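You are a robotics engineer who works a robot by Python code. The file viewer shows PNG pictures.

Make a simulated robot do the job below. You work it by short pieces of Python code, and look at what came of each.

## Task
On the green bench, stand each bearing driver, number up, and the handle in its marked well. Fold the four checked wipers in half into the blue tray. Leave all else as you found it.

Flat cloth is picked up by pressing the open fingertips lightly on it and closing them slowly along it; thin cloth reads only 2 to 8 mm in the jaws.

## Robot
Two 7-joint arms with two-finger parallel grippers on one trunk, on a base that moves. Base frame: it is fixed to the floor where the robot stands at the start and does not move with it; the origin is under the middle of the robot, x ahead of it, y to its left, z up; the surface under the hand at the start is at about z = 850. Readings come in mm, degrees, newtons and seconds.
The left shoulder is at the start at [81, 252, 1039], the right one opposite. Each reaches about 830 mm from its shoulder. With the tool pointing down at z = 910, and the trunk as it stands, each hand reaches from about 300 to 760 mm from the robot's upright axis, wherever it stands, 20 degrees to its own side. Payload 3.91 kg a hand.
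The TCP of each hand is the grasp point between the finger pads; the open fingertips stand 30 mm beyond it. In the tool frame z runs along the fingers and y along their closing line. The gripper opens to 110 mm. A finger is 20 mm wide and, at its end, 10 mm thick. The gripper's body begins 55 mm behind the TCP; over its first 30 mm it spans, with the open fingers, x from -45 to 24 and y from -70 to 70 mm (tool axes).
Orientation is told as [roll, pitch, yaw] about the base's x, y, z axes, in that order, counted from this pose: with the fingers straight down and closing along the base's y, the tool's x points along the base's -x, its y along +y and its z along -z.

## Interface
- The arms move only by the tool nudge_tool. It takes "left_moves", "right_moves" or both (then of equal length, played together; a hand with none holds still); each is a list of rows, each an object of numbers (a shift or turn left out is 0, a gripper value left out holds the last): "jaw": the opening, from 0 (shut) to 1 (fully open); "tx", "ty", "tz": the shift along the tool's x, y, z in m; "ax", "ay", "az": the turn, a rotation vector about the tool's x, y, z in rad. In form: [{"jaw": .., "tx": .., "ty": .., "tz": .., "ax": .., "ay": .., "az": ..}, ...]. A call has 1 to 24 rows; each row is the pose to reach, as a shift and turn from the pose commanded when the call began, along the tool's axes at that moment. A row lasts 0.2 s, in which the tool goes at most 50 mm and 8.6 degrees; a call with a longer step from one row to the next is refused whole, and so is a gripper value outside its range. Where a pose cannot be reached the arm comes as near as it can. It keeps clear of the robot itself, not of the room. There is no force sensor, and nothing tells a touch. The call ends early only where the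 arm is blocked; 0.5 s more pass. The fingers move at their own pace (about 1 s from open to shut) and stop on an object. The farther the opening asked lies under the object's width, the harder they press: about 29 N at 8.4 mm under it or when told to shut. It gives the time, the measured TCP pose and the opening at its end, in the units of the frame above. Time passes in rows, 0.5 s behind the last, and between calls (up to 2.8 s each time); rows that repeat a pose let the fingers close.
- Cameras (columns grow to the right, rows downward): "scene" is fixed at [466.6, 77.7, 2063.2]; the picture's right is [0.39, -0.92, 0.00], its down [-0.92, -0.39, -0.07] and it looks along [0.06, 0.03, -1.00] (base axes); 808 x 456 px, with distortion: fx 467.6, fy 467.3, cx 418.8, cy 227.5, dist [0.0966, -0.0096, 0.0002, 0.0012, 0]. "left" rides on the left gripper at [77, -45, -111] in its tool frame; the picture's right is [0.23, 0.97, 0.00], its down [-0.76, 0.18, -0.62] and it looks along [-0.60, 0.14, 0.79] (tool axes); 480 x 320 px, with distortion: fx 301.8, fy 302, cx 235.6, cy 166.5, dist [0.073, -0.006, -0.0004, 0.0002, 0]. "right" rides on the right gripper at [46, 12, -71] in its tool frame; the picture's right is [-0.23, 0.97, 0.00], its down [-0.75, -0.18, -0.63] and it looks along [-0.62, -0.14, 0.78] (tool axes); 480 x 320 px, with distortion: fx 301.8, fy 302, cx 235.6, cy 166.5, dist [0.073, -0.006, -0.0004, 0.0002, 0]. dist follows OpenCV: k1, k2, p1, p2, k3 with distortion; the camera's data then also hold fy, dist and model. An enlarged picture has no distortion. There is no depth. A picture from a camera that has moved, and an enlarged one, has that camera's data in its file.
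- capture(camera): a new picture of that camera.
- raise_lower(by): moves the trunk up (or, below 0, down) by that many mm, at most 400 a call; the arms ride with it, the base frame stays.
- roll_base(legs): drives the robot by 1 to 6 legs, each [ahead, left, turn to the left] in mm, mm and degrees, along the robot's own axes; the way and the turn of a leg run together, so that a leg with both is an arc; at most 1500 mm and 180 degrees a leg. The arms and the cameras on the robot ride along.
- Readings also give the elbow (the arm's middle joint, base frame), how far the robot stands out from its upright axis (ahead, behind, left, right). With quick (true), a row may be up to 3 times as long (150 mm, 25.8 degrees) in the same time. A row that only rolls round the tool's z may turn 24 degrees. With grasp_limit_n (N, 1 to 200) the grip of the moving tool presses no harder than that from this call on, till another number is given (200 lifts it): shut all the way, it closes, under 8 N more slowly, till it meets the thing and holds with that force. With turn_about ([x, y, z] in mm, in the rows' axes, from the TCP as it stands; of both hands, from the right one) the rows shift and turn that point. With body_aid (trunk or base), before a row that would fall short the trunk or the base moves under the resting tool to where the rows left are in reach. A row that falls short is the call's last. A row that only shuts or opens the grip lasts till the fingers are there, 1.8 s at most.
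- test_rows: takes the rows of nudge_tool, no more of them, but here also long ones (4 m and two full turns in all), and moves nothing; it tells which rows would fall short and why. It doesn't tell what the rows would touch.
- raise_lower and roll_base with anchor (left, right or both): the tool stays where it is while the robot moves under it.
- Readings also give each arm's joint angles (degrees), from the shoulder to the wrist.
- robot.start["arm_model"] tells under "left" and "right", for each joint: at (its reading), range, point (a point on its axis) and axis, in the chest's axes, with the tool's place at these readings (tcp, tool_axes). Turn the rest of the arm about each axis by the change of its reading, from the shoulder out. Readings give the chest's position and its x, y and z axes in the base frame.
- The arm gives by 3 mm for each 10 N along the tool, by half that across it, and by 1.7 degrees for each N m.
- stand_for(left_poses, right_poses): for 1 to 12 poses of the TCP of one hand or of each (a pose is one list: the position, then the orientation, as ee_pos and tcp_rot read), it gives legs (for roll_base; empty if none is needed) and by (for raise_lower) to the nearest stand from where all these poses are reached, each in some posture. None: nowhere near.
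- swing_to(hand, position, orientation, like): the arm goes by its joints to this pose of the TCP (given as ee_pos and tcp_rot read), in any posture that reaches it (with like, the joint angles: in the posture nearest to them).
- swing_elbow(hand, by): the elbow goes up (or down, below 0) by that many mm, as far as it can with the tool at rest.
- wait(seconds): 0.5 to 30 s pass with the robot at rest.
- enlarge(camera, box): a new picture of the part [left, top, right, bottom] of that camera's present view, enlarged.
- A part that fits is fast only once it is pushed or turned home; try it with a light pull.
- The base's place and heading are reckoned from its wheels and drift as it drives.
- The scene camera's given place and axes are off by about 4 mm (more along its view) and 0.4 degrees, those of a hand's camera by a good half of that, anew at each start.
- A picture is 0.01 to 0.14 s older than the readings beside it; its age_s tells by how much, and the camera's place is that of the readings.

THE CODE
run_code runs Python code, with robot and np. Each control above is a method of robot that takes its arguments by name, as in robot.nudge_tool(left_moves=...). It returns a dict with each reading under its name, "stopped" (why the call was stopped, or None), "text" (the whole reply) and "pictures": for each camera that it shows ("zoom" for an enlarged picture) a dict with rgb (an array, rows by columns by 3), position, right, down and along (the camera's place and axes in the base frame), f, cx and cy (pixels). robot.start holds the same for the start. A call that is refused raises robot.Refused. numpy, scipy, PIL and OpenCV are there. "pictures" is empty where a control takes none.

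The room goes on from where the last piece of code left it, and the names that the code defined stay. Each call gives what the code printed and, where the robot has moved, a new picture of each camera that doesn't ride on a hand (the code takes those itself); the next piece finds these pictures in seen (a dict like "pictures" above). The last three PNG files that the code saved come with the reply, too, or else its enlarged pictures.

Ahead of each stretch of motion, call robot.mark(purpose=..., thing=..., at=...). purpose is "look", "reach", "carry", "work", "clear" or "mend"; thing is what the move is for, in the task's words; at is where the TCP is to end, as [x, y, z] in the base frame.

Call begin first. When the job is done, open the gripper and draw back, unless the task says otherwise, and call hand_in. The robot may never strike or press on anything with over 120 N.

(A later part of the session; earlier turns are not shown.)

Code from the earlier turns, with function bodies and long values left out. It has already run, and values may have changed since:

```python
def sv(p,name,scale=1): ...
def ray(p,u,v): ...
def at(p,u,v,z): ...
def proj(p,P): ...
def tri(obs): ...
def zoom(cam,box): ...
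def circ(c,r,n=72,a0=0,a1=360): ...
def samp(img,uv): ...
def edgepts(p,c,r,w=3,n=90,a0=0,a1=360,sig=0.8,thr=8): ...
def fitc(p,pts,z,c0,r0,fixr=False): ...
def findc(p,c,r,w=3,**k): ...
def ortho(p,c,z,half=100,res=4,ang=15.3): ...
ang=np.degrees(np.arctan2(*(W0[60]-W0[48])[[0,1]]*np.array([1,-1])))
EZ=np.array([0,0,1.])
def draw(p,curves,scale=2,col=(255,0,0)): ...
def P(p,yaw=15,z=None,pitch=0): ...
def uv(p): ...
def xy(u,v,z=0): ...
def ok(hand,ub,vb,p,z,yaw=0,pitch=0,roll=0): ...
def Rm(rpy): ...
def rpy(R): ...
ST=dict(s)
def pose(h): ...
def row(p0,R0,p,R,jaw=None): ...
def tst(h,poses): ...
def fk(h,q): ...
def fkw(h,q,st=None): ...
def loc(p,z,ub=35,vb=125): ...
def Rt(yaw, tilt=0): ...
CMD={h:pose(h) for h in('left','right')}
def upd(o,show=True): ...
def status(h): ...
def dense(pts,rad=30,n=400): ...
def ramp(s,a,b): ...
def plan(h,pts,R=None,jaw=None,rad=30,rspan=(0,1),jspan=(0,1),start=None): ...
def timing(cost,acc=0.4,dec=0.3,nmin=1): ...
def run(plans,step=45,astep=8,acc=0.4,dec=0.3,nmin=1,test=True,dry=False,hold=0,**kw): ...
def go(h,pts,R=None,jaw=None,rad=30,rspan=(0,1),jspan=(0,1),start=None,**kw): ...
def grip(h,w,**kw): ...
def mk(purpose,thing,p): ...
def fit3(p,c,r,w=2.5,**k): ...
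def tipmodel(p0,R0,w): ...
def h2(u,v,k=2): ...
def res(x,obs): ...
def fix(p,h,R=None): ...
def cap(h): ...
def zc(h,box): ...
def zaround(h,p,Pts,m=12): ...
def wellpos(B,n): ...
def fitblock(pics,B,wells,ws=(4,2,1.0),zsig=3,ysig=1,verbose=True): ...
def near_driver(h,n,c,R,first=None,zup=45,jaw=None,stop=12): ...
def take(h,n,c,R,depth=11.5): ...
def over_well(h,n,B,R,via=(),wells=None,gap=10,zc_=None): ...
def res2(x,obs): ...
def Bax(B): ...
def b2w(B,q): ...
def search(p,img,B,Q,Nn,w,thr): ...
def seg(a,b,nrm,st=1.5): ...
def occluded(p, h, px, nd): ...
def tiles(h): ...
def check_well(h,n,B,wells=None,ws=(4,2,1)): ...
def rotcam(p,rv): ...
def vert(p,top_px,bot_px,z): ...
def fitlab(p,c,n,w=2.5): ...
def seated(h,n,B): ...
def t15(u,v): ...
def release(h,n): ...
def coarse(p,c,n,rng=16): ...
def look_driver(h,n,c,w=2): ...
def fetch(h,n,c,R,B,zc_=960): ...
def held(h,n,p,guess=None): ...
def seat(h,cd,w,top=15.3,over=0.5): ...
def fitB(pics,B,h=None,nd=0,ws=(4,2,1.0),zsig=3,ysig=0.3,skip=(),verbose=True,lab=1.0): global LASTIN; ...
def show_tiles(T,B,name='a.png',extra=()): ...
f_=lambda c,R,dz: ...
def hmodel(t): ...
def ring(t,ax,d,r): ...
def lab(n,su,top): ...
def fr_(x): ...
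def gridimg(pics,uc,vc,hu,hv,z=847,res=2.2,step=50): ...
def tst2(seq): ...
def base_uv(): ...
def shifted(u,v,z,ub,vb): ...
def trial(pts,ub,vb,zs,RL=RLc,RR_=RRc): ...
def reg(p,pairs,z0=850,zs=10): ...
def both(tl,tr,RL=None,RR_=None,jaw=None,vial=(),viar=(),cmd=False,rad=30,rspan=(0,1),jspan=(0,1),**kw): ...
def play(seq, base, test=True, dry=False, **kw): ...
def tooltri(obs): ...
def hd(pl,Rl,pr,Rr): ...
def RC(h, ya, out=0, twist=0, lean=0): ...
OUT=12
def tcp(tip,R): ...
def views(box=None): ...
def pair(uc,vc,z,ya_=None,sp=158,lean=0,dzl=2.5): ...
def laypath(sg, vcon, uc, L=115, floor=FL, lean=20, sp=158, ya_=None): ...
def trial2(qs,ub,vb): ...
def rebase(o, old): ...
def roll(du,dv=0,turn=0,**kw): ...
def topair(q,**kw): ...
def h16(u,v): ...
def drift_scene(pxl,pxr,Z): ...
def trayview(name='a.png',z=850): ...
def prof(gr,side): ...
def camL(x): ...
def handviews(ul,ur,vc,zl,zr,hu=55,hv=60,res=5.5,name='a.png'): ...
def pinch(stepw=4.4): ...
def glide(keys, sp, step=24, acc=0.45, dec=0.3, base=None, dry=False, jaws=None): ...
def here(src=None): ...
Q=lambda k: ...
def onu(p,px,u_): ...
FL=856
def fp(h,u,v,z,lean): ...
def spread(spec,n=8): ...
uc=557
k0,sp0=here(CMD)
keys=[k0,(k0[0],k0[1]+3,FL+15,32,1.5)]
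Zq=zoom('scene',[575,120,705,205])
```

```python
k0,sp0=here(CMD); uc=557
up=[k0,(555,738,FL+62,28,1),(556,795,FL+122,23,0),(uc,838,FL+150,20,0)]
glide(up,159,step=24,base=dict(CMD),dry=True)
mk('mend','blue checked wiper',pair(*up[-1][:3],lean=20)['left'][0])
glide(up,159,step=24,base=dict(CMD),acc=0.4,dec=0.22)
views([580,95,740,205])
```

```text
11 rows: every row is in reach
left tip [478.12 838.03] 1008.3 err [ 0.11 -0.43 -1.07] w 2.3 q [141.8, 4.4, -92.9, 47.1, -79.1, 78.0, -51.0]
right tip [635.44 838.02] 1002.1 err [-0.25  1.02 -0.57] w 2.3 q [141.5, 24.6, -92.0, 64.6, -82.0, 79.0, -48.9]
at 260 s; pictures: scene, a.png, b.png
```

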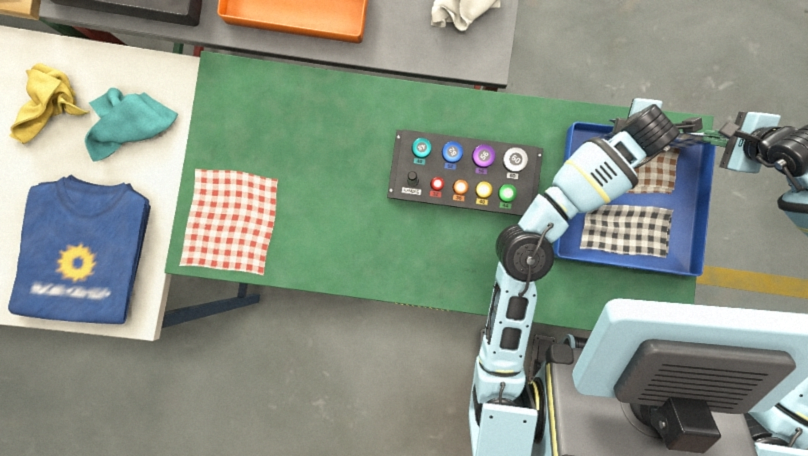

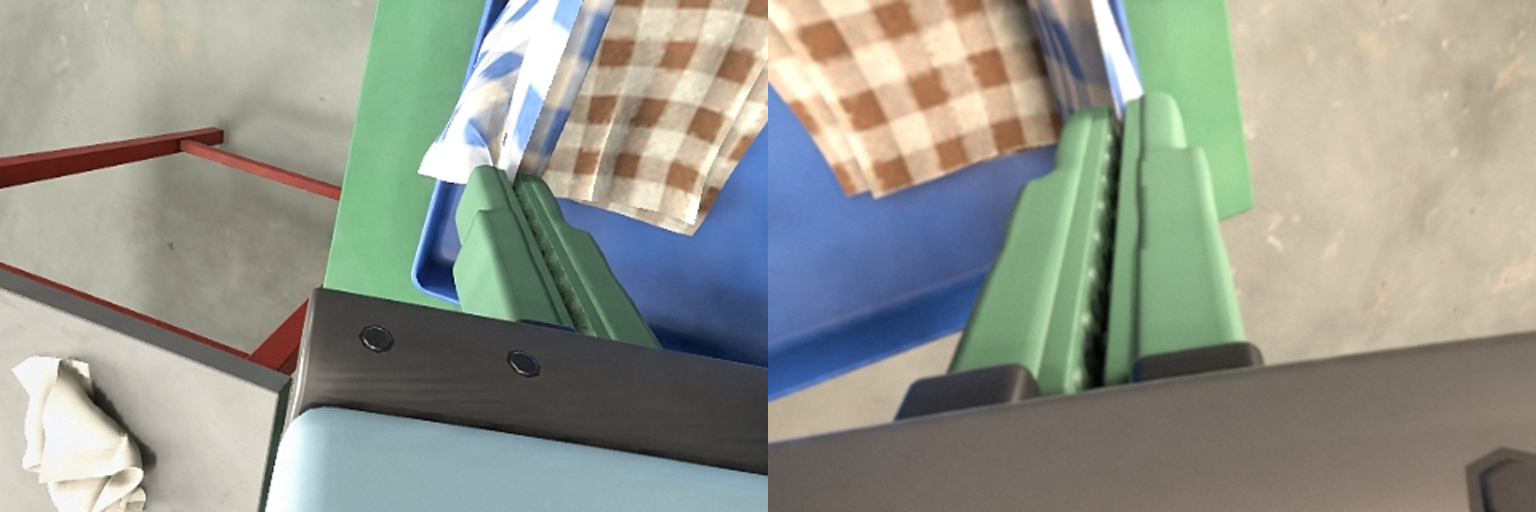

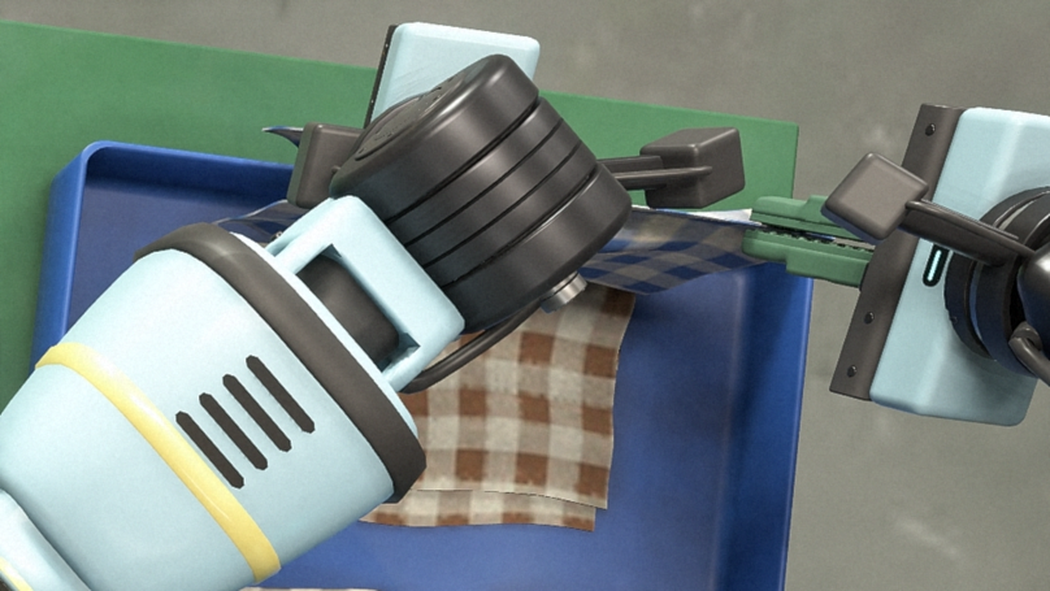

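```python
k0,sp0=here(CMD)
keys=[k0,(uc,834,FL+128,20,0),(uc,820,FL+104,21,0),(uc,788,FL+66,25,0),(uc,752,FL+33,30,0),(uc-1,730,FL+19,33,0.7),(uc-2,711,FL+15,34,1.5)]
glide(keys,159,step=16,base=dict(CMD),dry=True)
mk('work','blue checked wiper',pair(*keys[-1][:3],lean=34)['left'][0])
glide(keys,159,step=16,base=dict(CMD),acc=0.45,dec=0.35)
Zq=zoom('scene',[575,120,705,205])
sv(gridimg([Zq],555,775,140,95,z=860,res=4.5,step=25),'a.png')
handviews(490,630,775,866,860,hu=75,hv=90,res=4.5,name='b.png')
```

```text
15 rows: every row is in reach
left tip [476.45 709.94] 874.9 err [ 1.26 -0.39  0.57] w 2.3 q [139.3, 23.9, -105.7, 108.6, -113.8, 61.5, -0.5]
right tip [633.5  713.81] 867.7 err [ 0.49  1.02 -0.03] w 2.3 q [134.3, 44.6, -101.6, 117.9, -116.3, 62.7, -11.0]
at 263 s; pictures: scene, a.png, b.png
```

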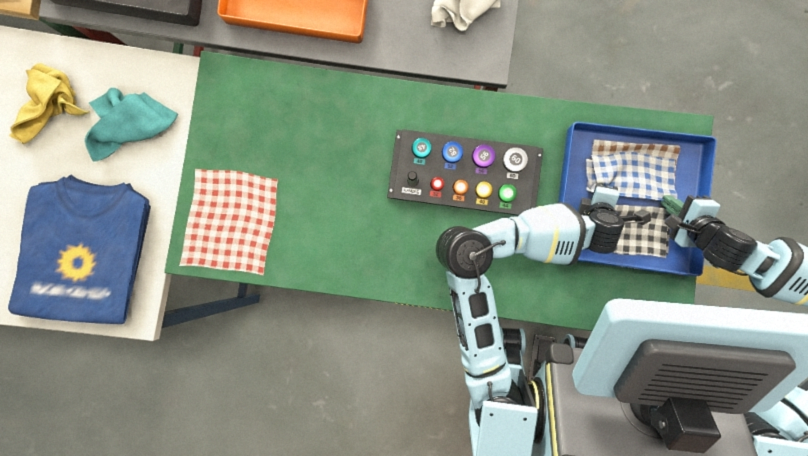

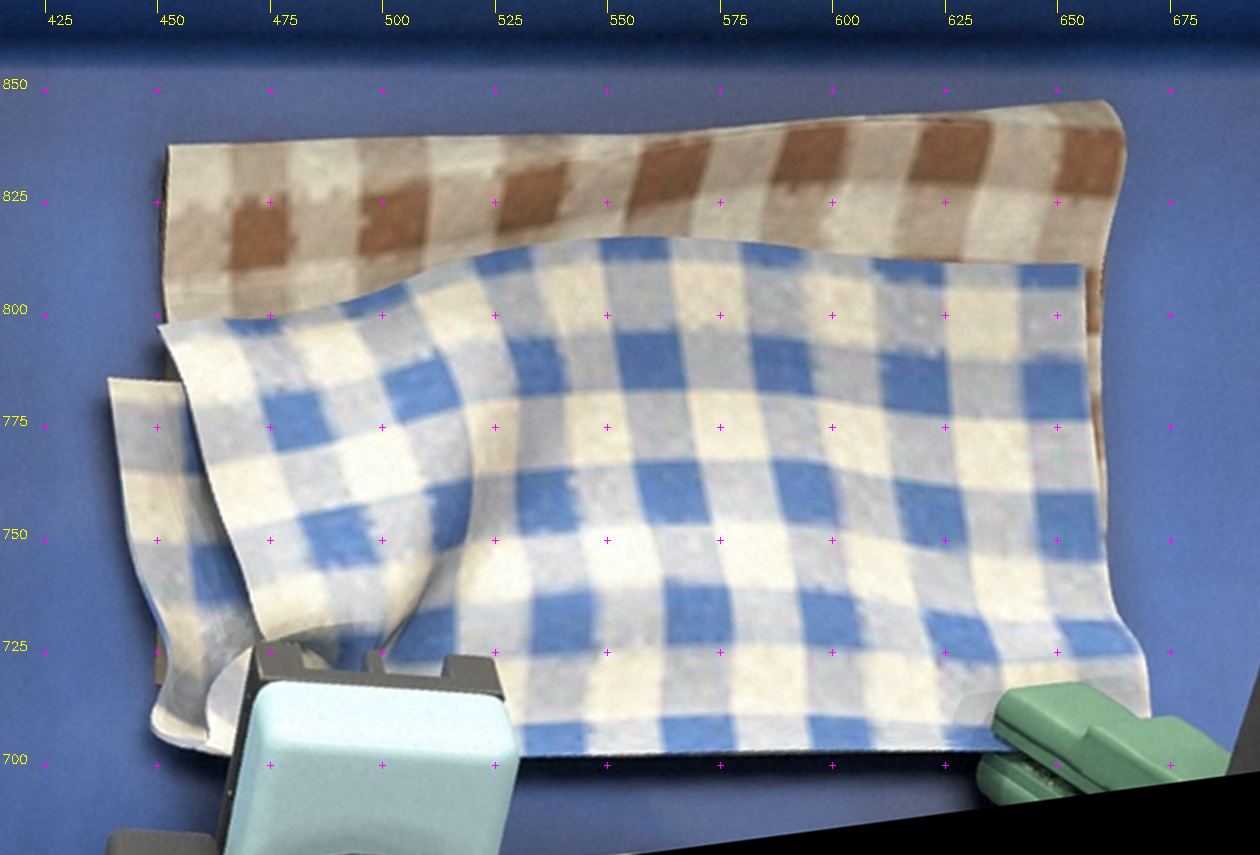

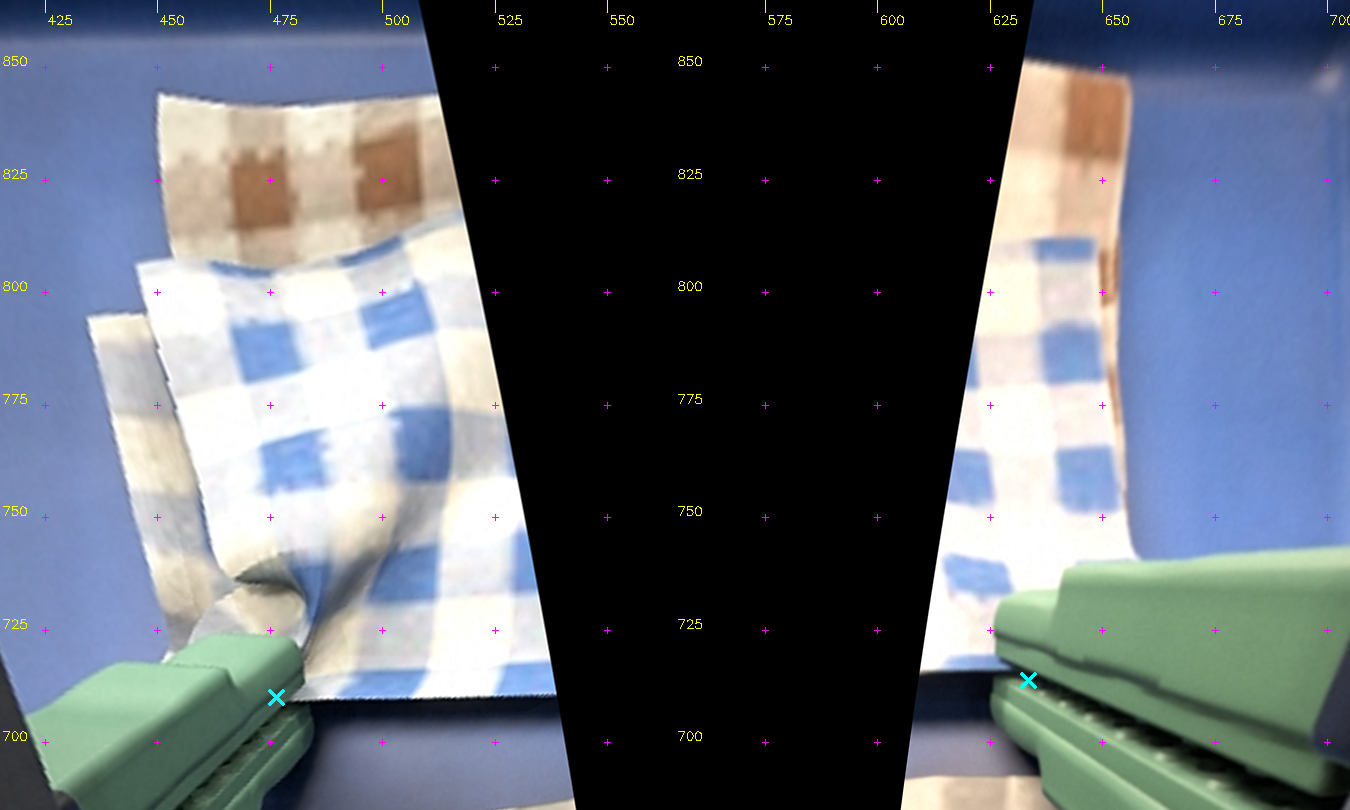

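```python
k0,sp0=here(CMD); print(k0)
keys=[k0,(k0[0],708,FL+19,34,1.5),(k0[0],701,FL+31,33,1.5),(k0[0]-2,682,FL+78,28,1)]
mk('clear','blue checked wiper',pair(*keys[-1][:3],ang+1,lean=28)['left'][0])
glide(keys,159,step=11,base=dict(CMD),jaws=[0,11,20,46],acc=0.3,dec=0.5)
Zq=zoom('scene',[575,120,705,205])
sv(gridimg([Zq],555,765,140,95,z=860,res=4.5,step=25),'a.png')
handviews(490,630,755,866,860,hu=75,hv=100,res=4.5,name='b.png')
```

```text
[np.float64(555.0000000000002), np.float64(711.0), np.float64(871.0), np.float64(33.99089693833713), np.float64(1.4999999999999658)]
left tip [472.93 680.05] 936.9 err [-0.74  0.41 -0.41] w 46.2 q [145.8, 25.6, -100.1, 109.2, -97.8, 67.3, -6.4]
right tip [632.22 684.08] 930.9 err [0.63 0.25 0.09] w 46.2 q [142.7, 44.8, -97.6, 118.3, -99.4, 69.5, -14.9]
at 266 s; pictures: scene, a.png, b.png
```

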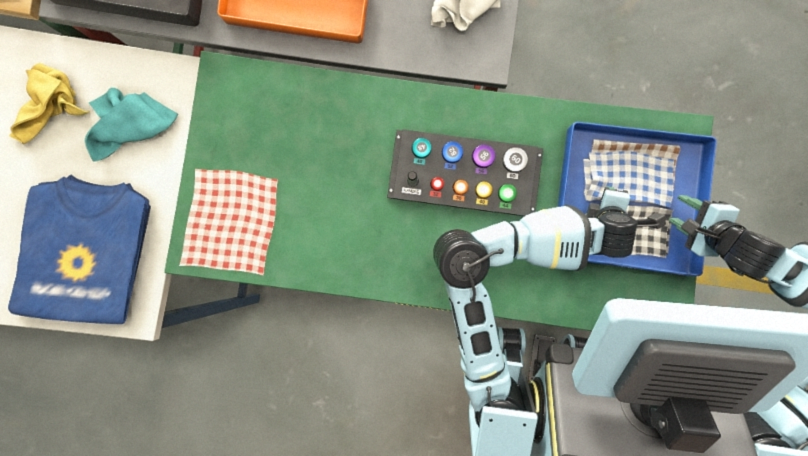

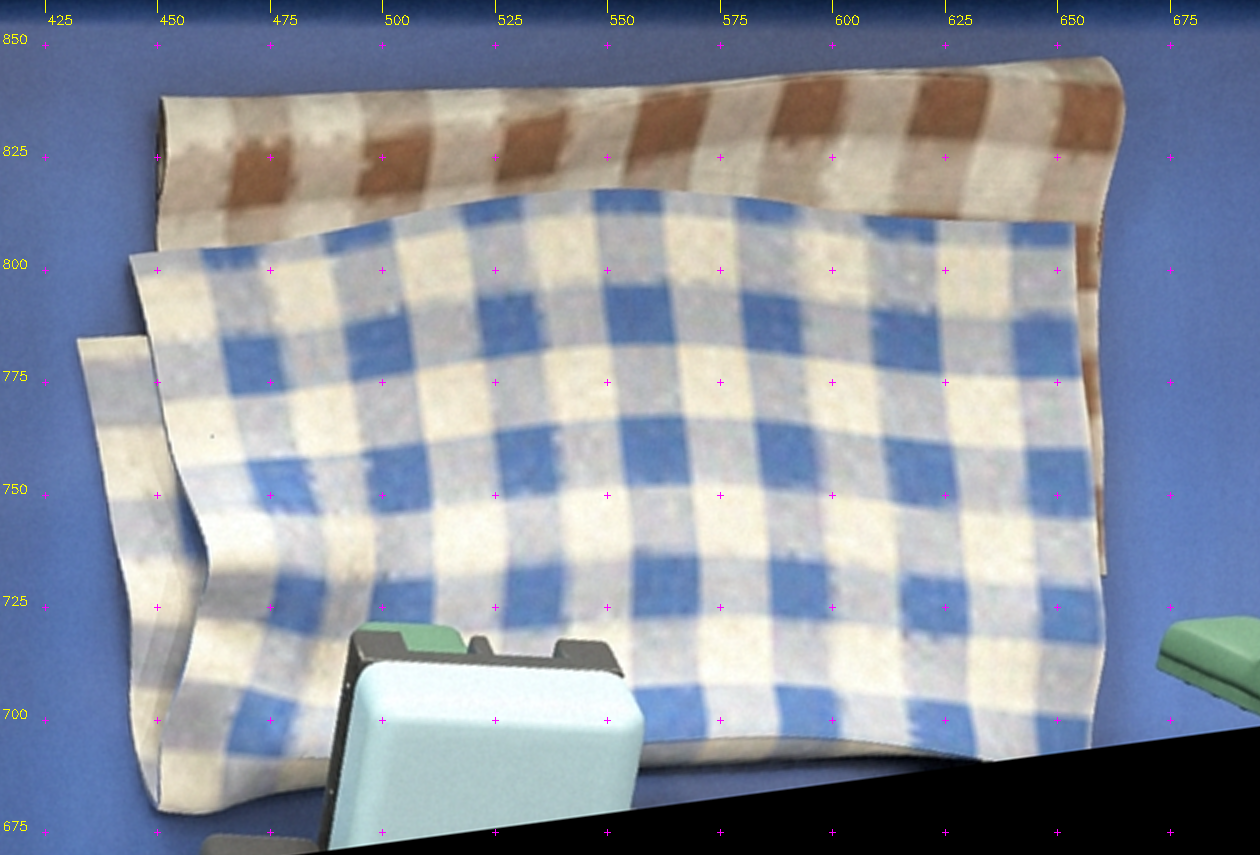

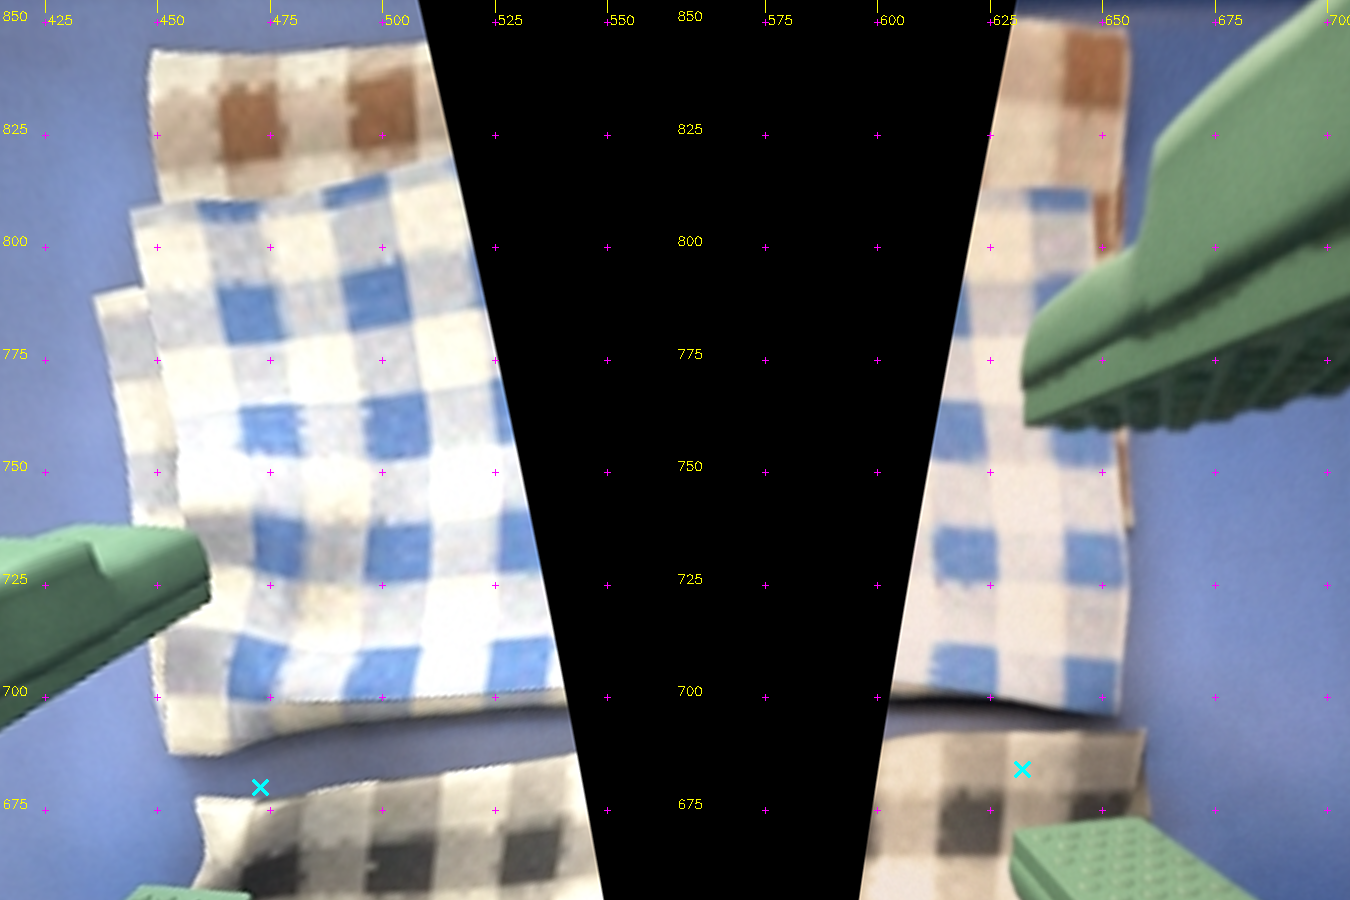

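```python
b=base_uv()
for ub,vb in ((-290,125),(-260,125),(-310,120)):
    qs=[pair(-447,540,948),pair(-447,498,948),pair(-447,498,851),pair(-447,498,930),pair(-420,515,1008),pair(ub+35,vb+418,1048)]
    print(ub,vb,trial2(qs,ub,vb))
print(ST['left_elbow'],ST['right_elbow'])
```

```text
-290 125 every row is in reach
-260 125 every row is in reach
-310 120 every row is in reach
[506.9, -1.0, 1152.0] [713.0, -810.9, 1119.0]
at 266 s; pictures: scene
```

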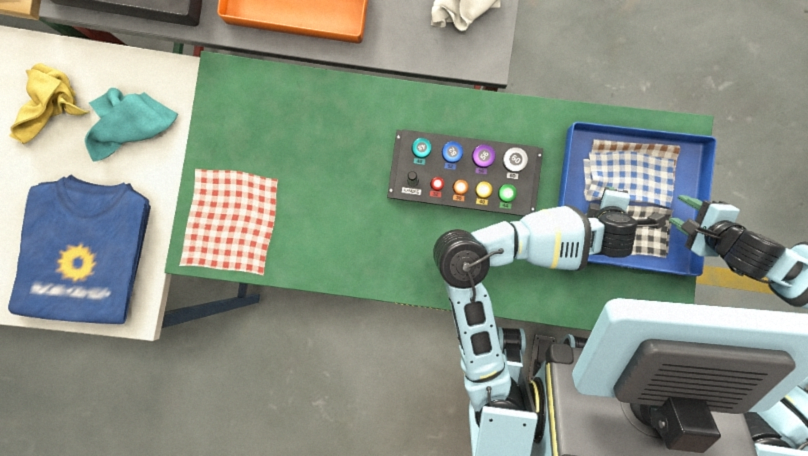

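```python
k0,sp0=here(CMD); b=base_uv()
keys=[k0,(505,630,966,16,0.5),(410,548,964,4,0),(b[0]-180,b[1]+374,948,0,0)]
mk('reach','red checked wiper',pair(-447,499,948)['left'][0])
glide(keys,160,step=40,base=dict(CMD),acc=0.4,dec=0.33)
o=roll((-267-b[0])/1.005,(125-b[1]))
handviews(-505,-385,505,851,845,hu=75,hv=145,res=3.4,name='a.png')
trayview('b.png',z=858)
```

```text
left tip [258.43 502.21] 950.2 err [-0.81 -0.15 -1.04] w 46.2 q [150.0, 67.1, -94.2, 129.3, -63.5, 88.6, -28.4]
right tip [418.51 503.07] 944.3 err [ 0.08  0.07 -0.44] w 46.2 q [145.7, 8.2, -89.8, 107.0, -70.3, 75.0, 10.9]
base [-271.94  121.83] 18.3 took 7.2 tips [array([-535.33,  491.35]), array([-375.03,  493.45])] w 46.2 46.2
at 276 s; pictures: scene, a.png, b.png
```

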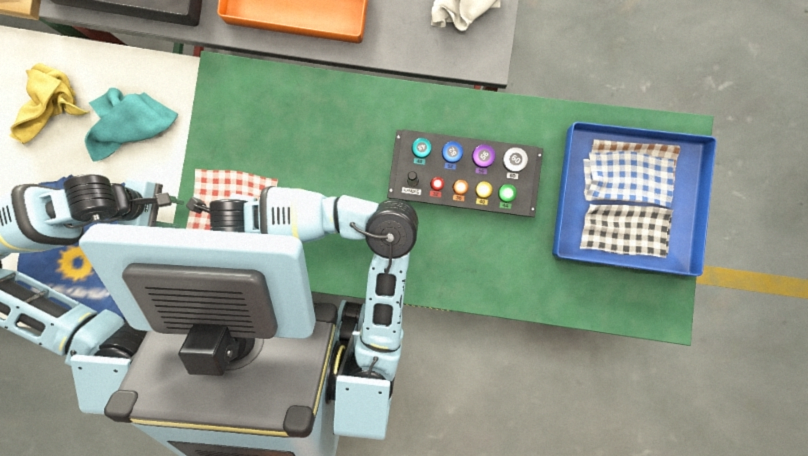

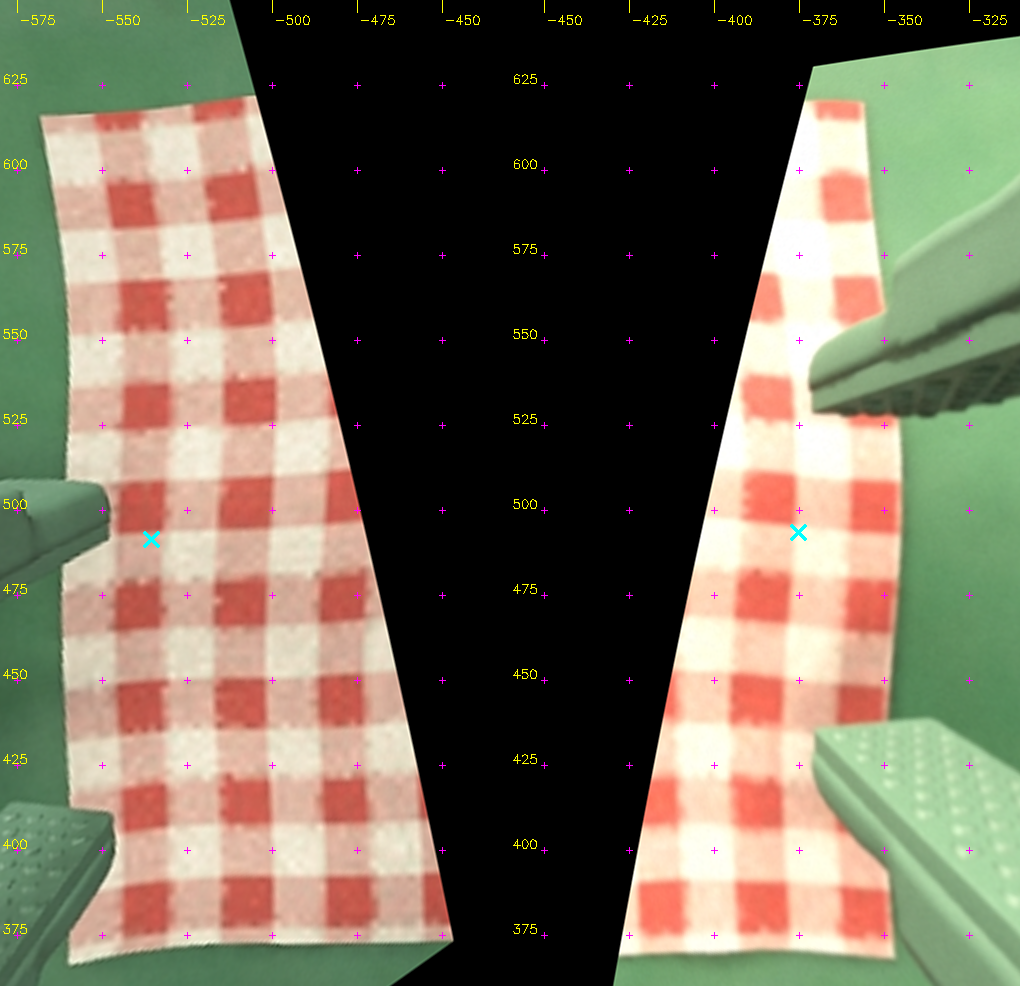

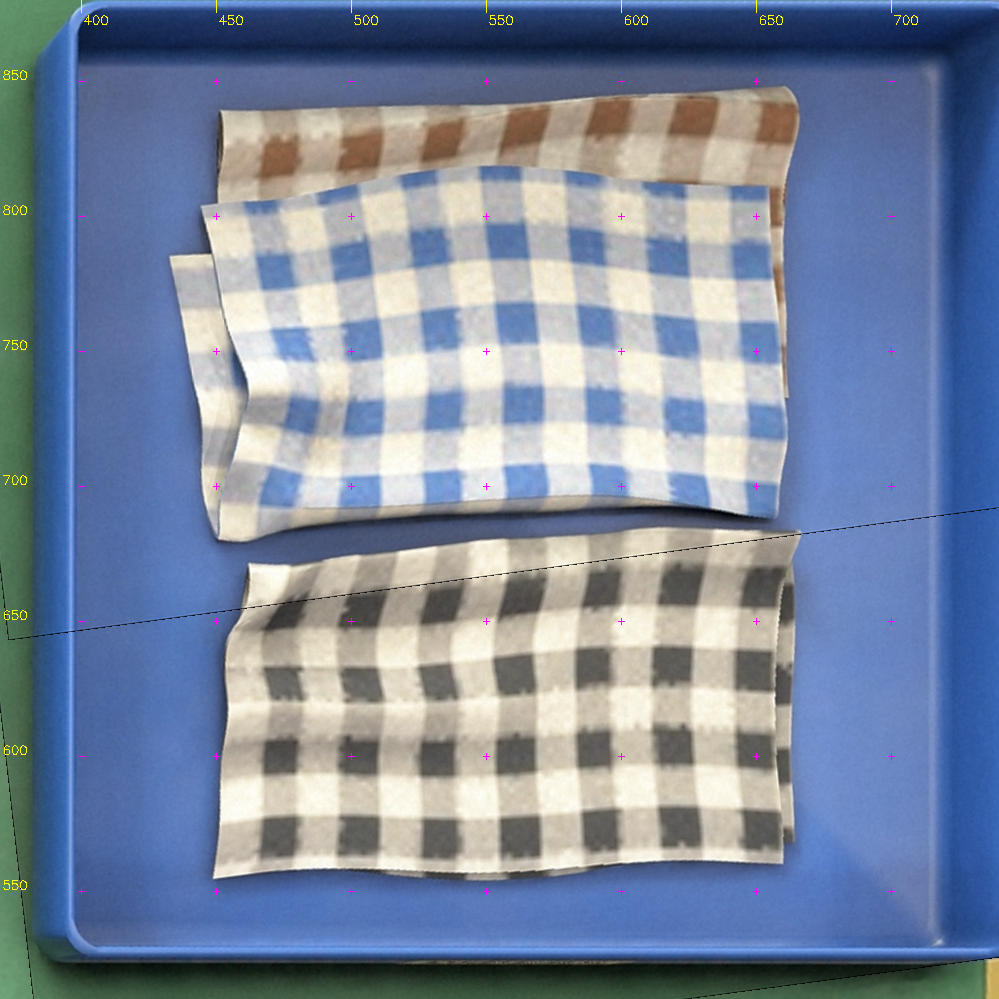

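```python
print(ST['left_elbow'],uv(np.array(ST['left_elbow'])))
ya=ang+0.8
RLp=RC('left',ya,OUT); RRp=RC('right',ya,OUT)
tl=tcp(xy(-536.5,489.3,853.5),RLp); tr=tcp(xy(-371.5,490.5,848.0),RRp)
mk('reach','red checked wiper',tl)
both(tl,tr,RLp,RRp,vial=[tl+25*EZ],viar=[tr+25*EZ],rad=15,step=36,dec=0.2)
for h in('left','right'): p0,R0=pose(h); print(h,'tip z',(p0+30*R0[:,2])[2])
print(ST['left_elbow'])
handviews(-536,-371,490,851,846,hu=50,hv=60,res=6,name='a.png')
```

```text
[89.0, 884.0, 1107.1] [-829.56  318.14]
left uv [-543.3   489.03] z 884.7 err [-0.33  0.5   1.86] [-0.4, 11.9, 105.8] w 46.2 q [140.7, 69.9, -102.4, 134.6, -77.8, 78.0, -28.9]
right uv [-365.66  490.92] z 879.6 err [0.22 0.47 2.26] [-0.2, 12.2, -74.2] w 45.9 q [137.8, 7.8, -98.1, 111.8, -82.0, 67.4, 15.1]
left tip z 855.3454458141587
right tip z 850.2777018139805
[82.8, 889.8, 1075.2]
at 277 s; pictures: scene, a.png
```

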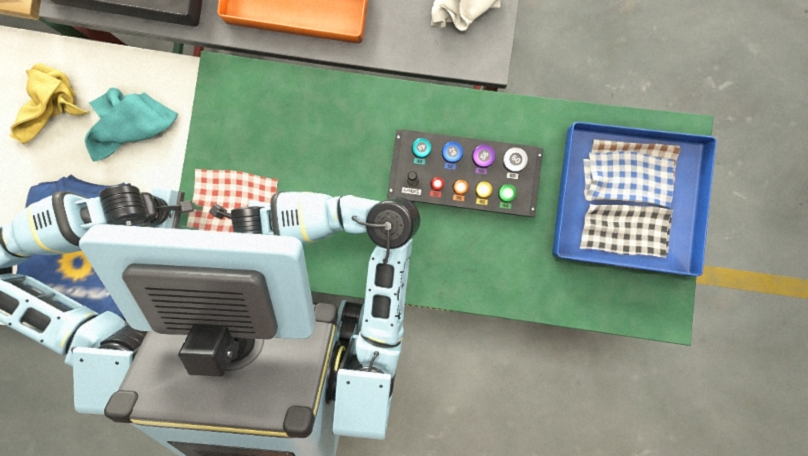

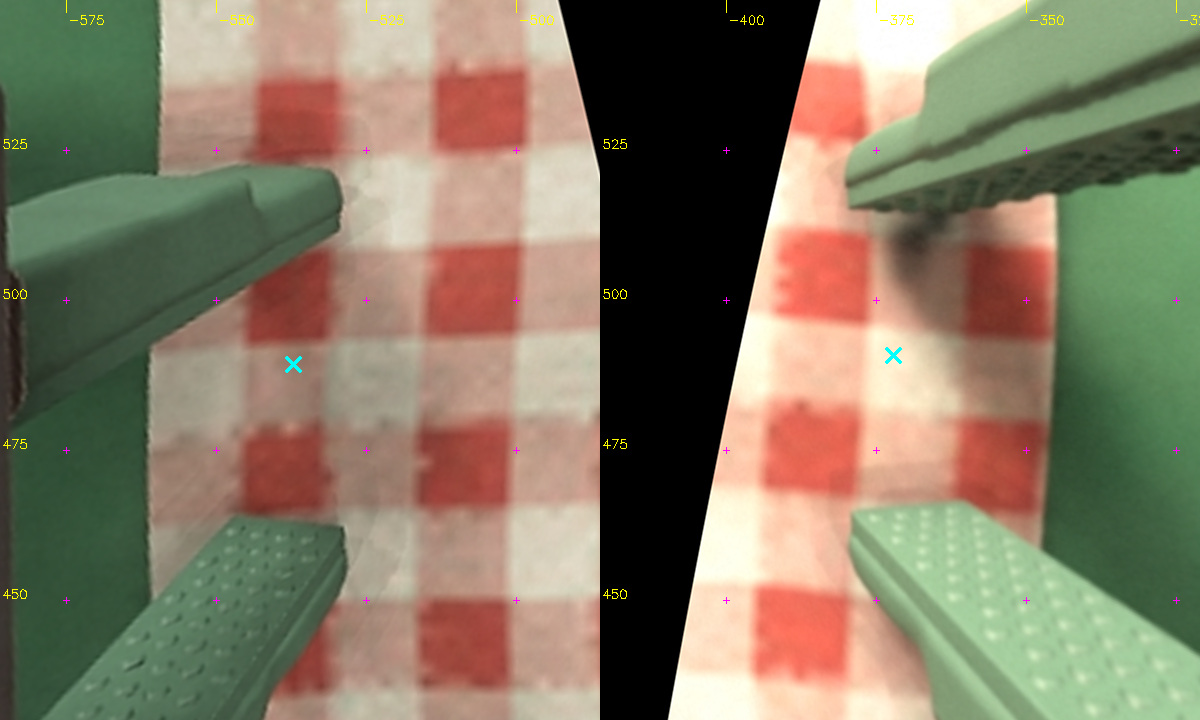

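```python
mk('work','red checked wiper',CMD['left'][0])
pinch()
views([170,160,300,260])
```

```text
took 4.2
left [-0.23  0.2   1.86] [0.0, 12.2, 106.2] w 2.3
right [-0.48  0.37  2.26] [0.0, 12.1, -74.1] w 2.3
at 282 s; pictures: scene, a.png, b.png
```

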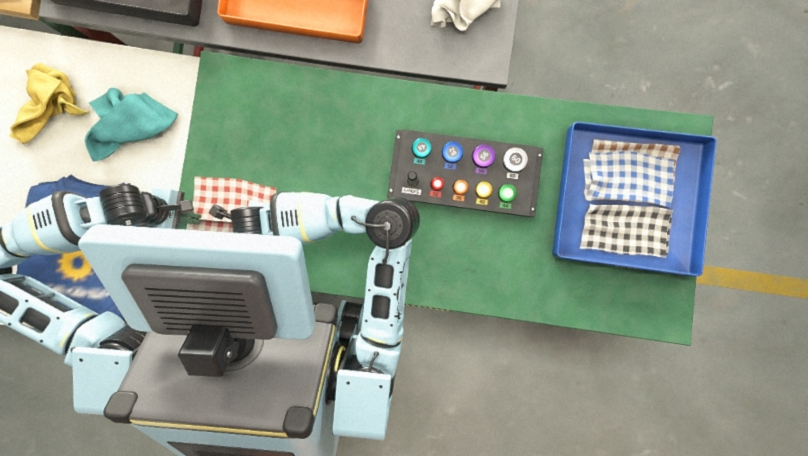

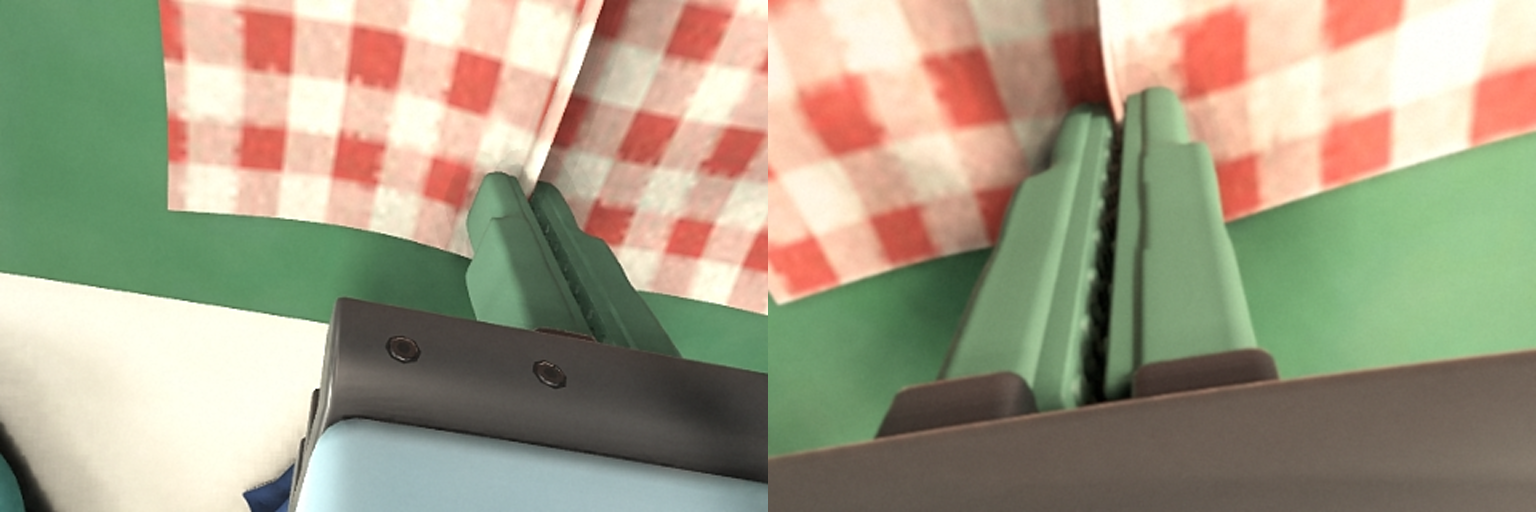

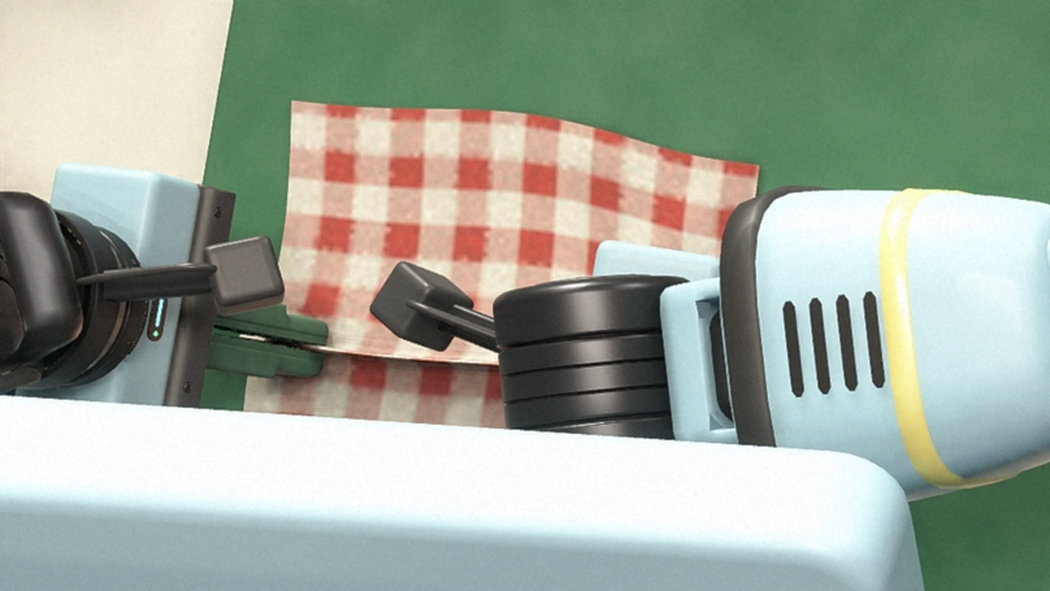

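```python
k0,sp0=here(); print(k0,sp0); b=base_uv()
keys=[k0,(k0[0]+2,k0[1]+1,925,0,k0[4]),(-415,508,1006,0,0.6),(b[0]+38,b[1]+426,1048,0,0.5)]
mk('carry','red checked wiper',pair(552,550,1048)['left'][0])
glide(keys,165,step=36,acc=0.3,dec=0.25)
assert ST['left_gripper_width']>1.5 and ST['right_gripper_width']>1.5
sv(np.hstack([cap('left')['rgb'],cap('right')['rgb']]),'c.png',1.3)
o=roll((512-b[0])/1.01,(126-b[1]))
views([545,170,735,300])
```

```text
[np.float64(-454.3420188199695), np.float64(489.6497098626114), np.float64(852.8220130343295), np.float64(0.03300403445387875), np.float64(0.3460457551365531)] 164.61146995891548
left tip [-315.98  546.33] 1049.0 err [-0.56 -0.68 -2.34] w 2.3 q [153.1, 24.1, -85.8, 101.5, -57.5, 88.0, -11.5]
right tip [-151.95  549.35] 1042.7 err [ 0.62  0.75 -1.94] w 2.3 q [148.6, 43.3, -80.3, 112.1, -59.2, 95.5, -12.8]
base [525.67 126.74] 18.7 took 7.8 tips [array([477.26, 550.1 ]), array([641.15, 554.39])] w 2.3 2.3
at 293 s; pictures: scene, c.png, a.png, b.png
```

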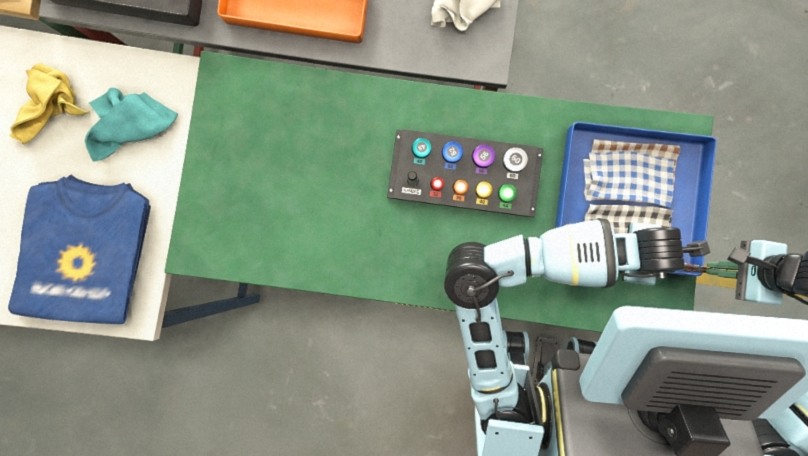

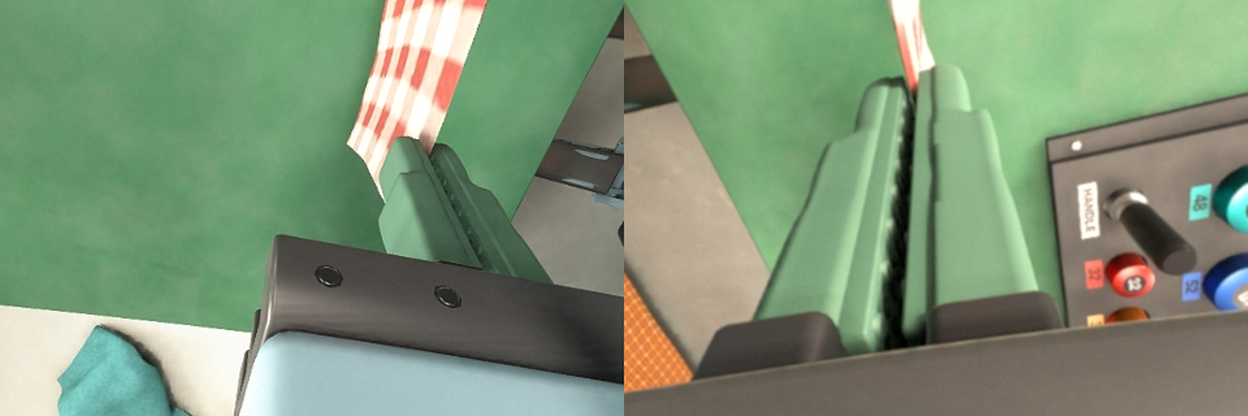

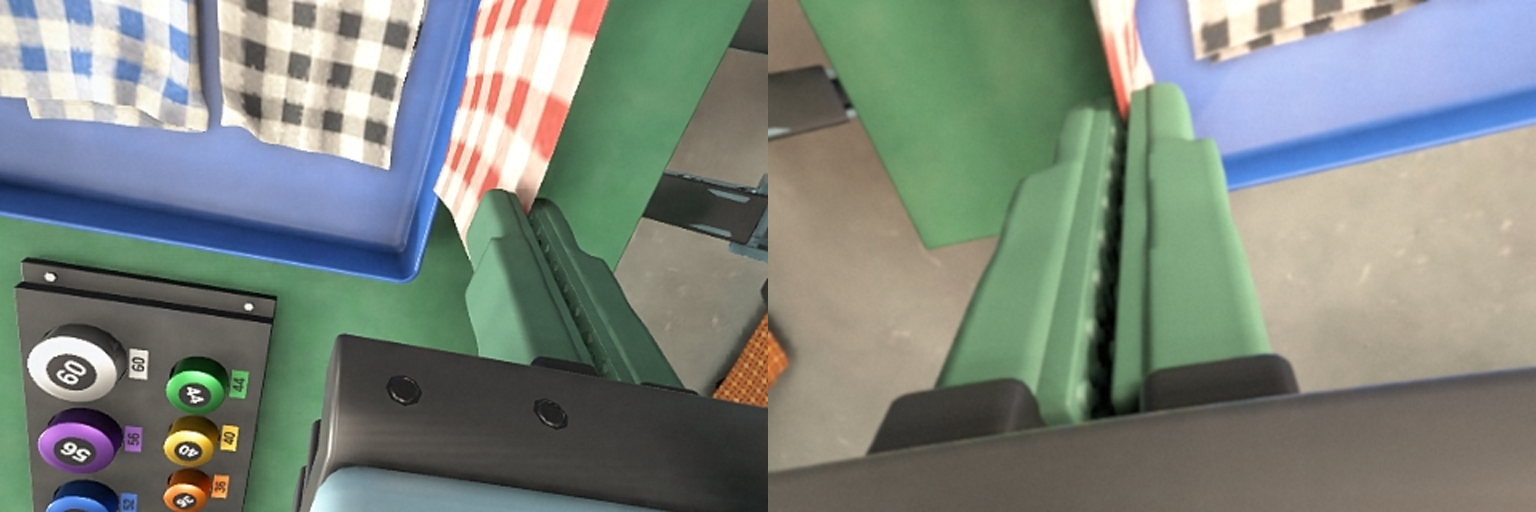

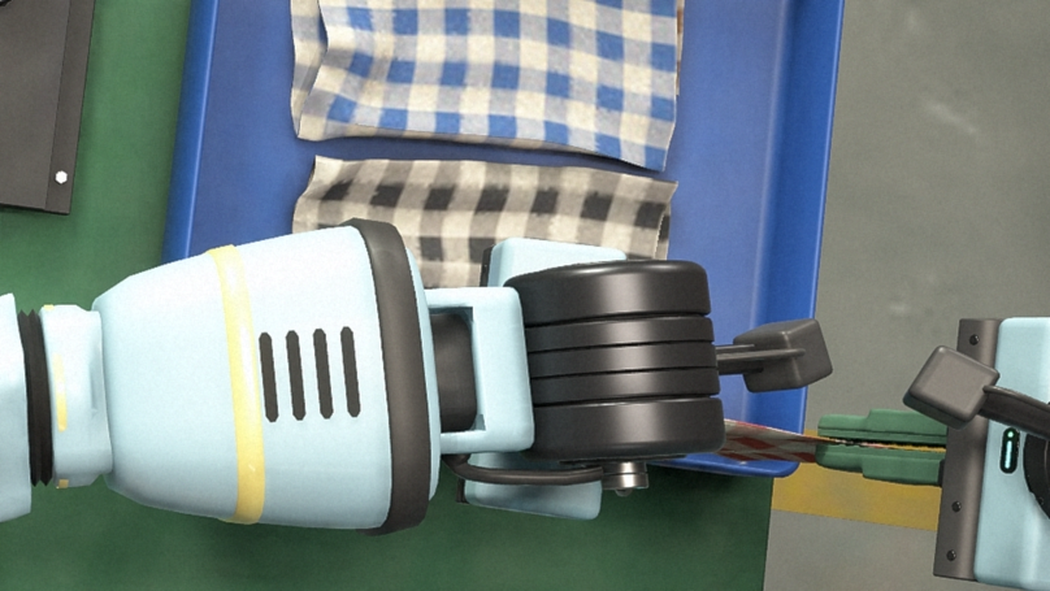

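```python
pl_=cap('left'); pr_=cap('right')
sv(np.hstack([gridimg([pl_],450,620,90,110,z=857,res=3.6,step=25),gridimg([pr_],660,620,90,110,z=851,res=3.6,step=25)]),'a.png')
print('black near-left',uv(at(pl_,*h2(389,168,1.6),858)),'scene (451,555)')
print('black near-right',uv(at(pr_,*h2(1198-768,60,1.6),853)),'scene (663,561)')
print('rim corner', uv(at(pl_,*h2(412,278,1.6),902)))
```

```text
black near-left [439.96 567.14] scene (451,555)
black near-right [648.69 577.53] scene (663,561)
rim corner [380.15 538.32]
at 293 s; pictures: a.png
```

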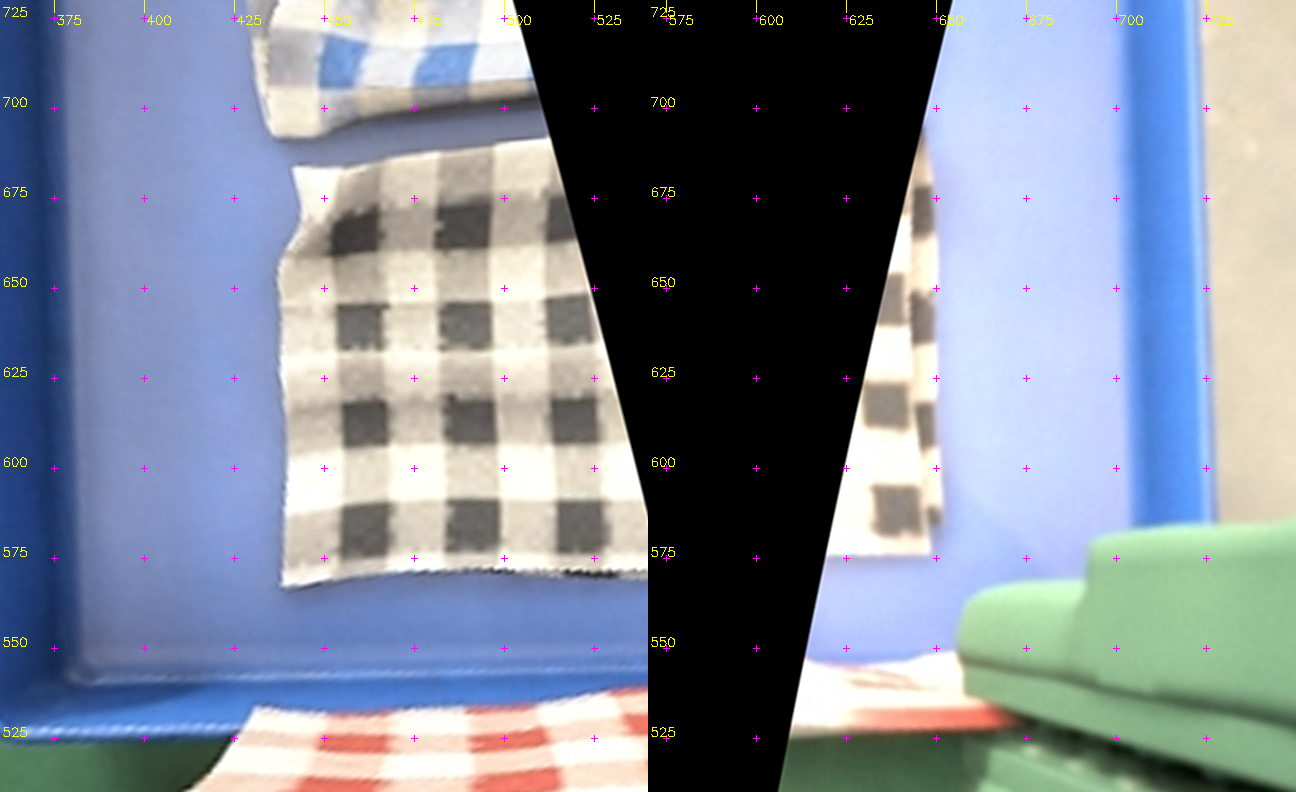

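```python
k0,sp0=here(); print(k0,sp0); uc=546; tn=1.2
keys=[k0,(uc+3,562,FL+168,0,tn),(uc,559,FL+136,0,tn),(uc,562,FL+114,0,tn),(uc,577,FL+91,-4,tn),(uc,607,FL+60,-14,tn),(uc,638,FL+36,-23,tn),(uc,658,FL+29,-27,tn)]
glide(keys,165,step=16,dry=True)
mk('work','red checked wiper',pair(*keys[-1][:3],lean=-27)['left'][0])
glide(keys,165,step=16,acc=0.4,dec=0.35)
Zq=zoom('scene',[568,195,688,277])
sv(gridimg([Zq],555,610,140,90,z=858,res=4.5,step=25),'a.png')
handviews(478,618,625,862,856,hu=75,hv=90,res=4.5,name='b.png')
```

```text
[np.float64(559.2090274792702), np.float64(552.2481071741701), np.float64(1045.7949316280242), np.float64(-0.11092930963211184), np.float64(1.499462309715789)] 163.94590244147585
16 rows: every row is in reach
left tip [464.67 656.28] 888.4 err [ 0.19 -1.05  0.15] w 2.3 q [129.9, 11.4, -93.9, 61.7, -55.0, 98.5, -37.0]
right tip [628.43 659.92] 881.8 err [0.08 0.08 0.15] w 2.3 q [127.1, 28.4, -89.7, 74.4, -59.1, 100.4, -35.6]
at 297 s; pictures: scene, a.png, b.png
```

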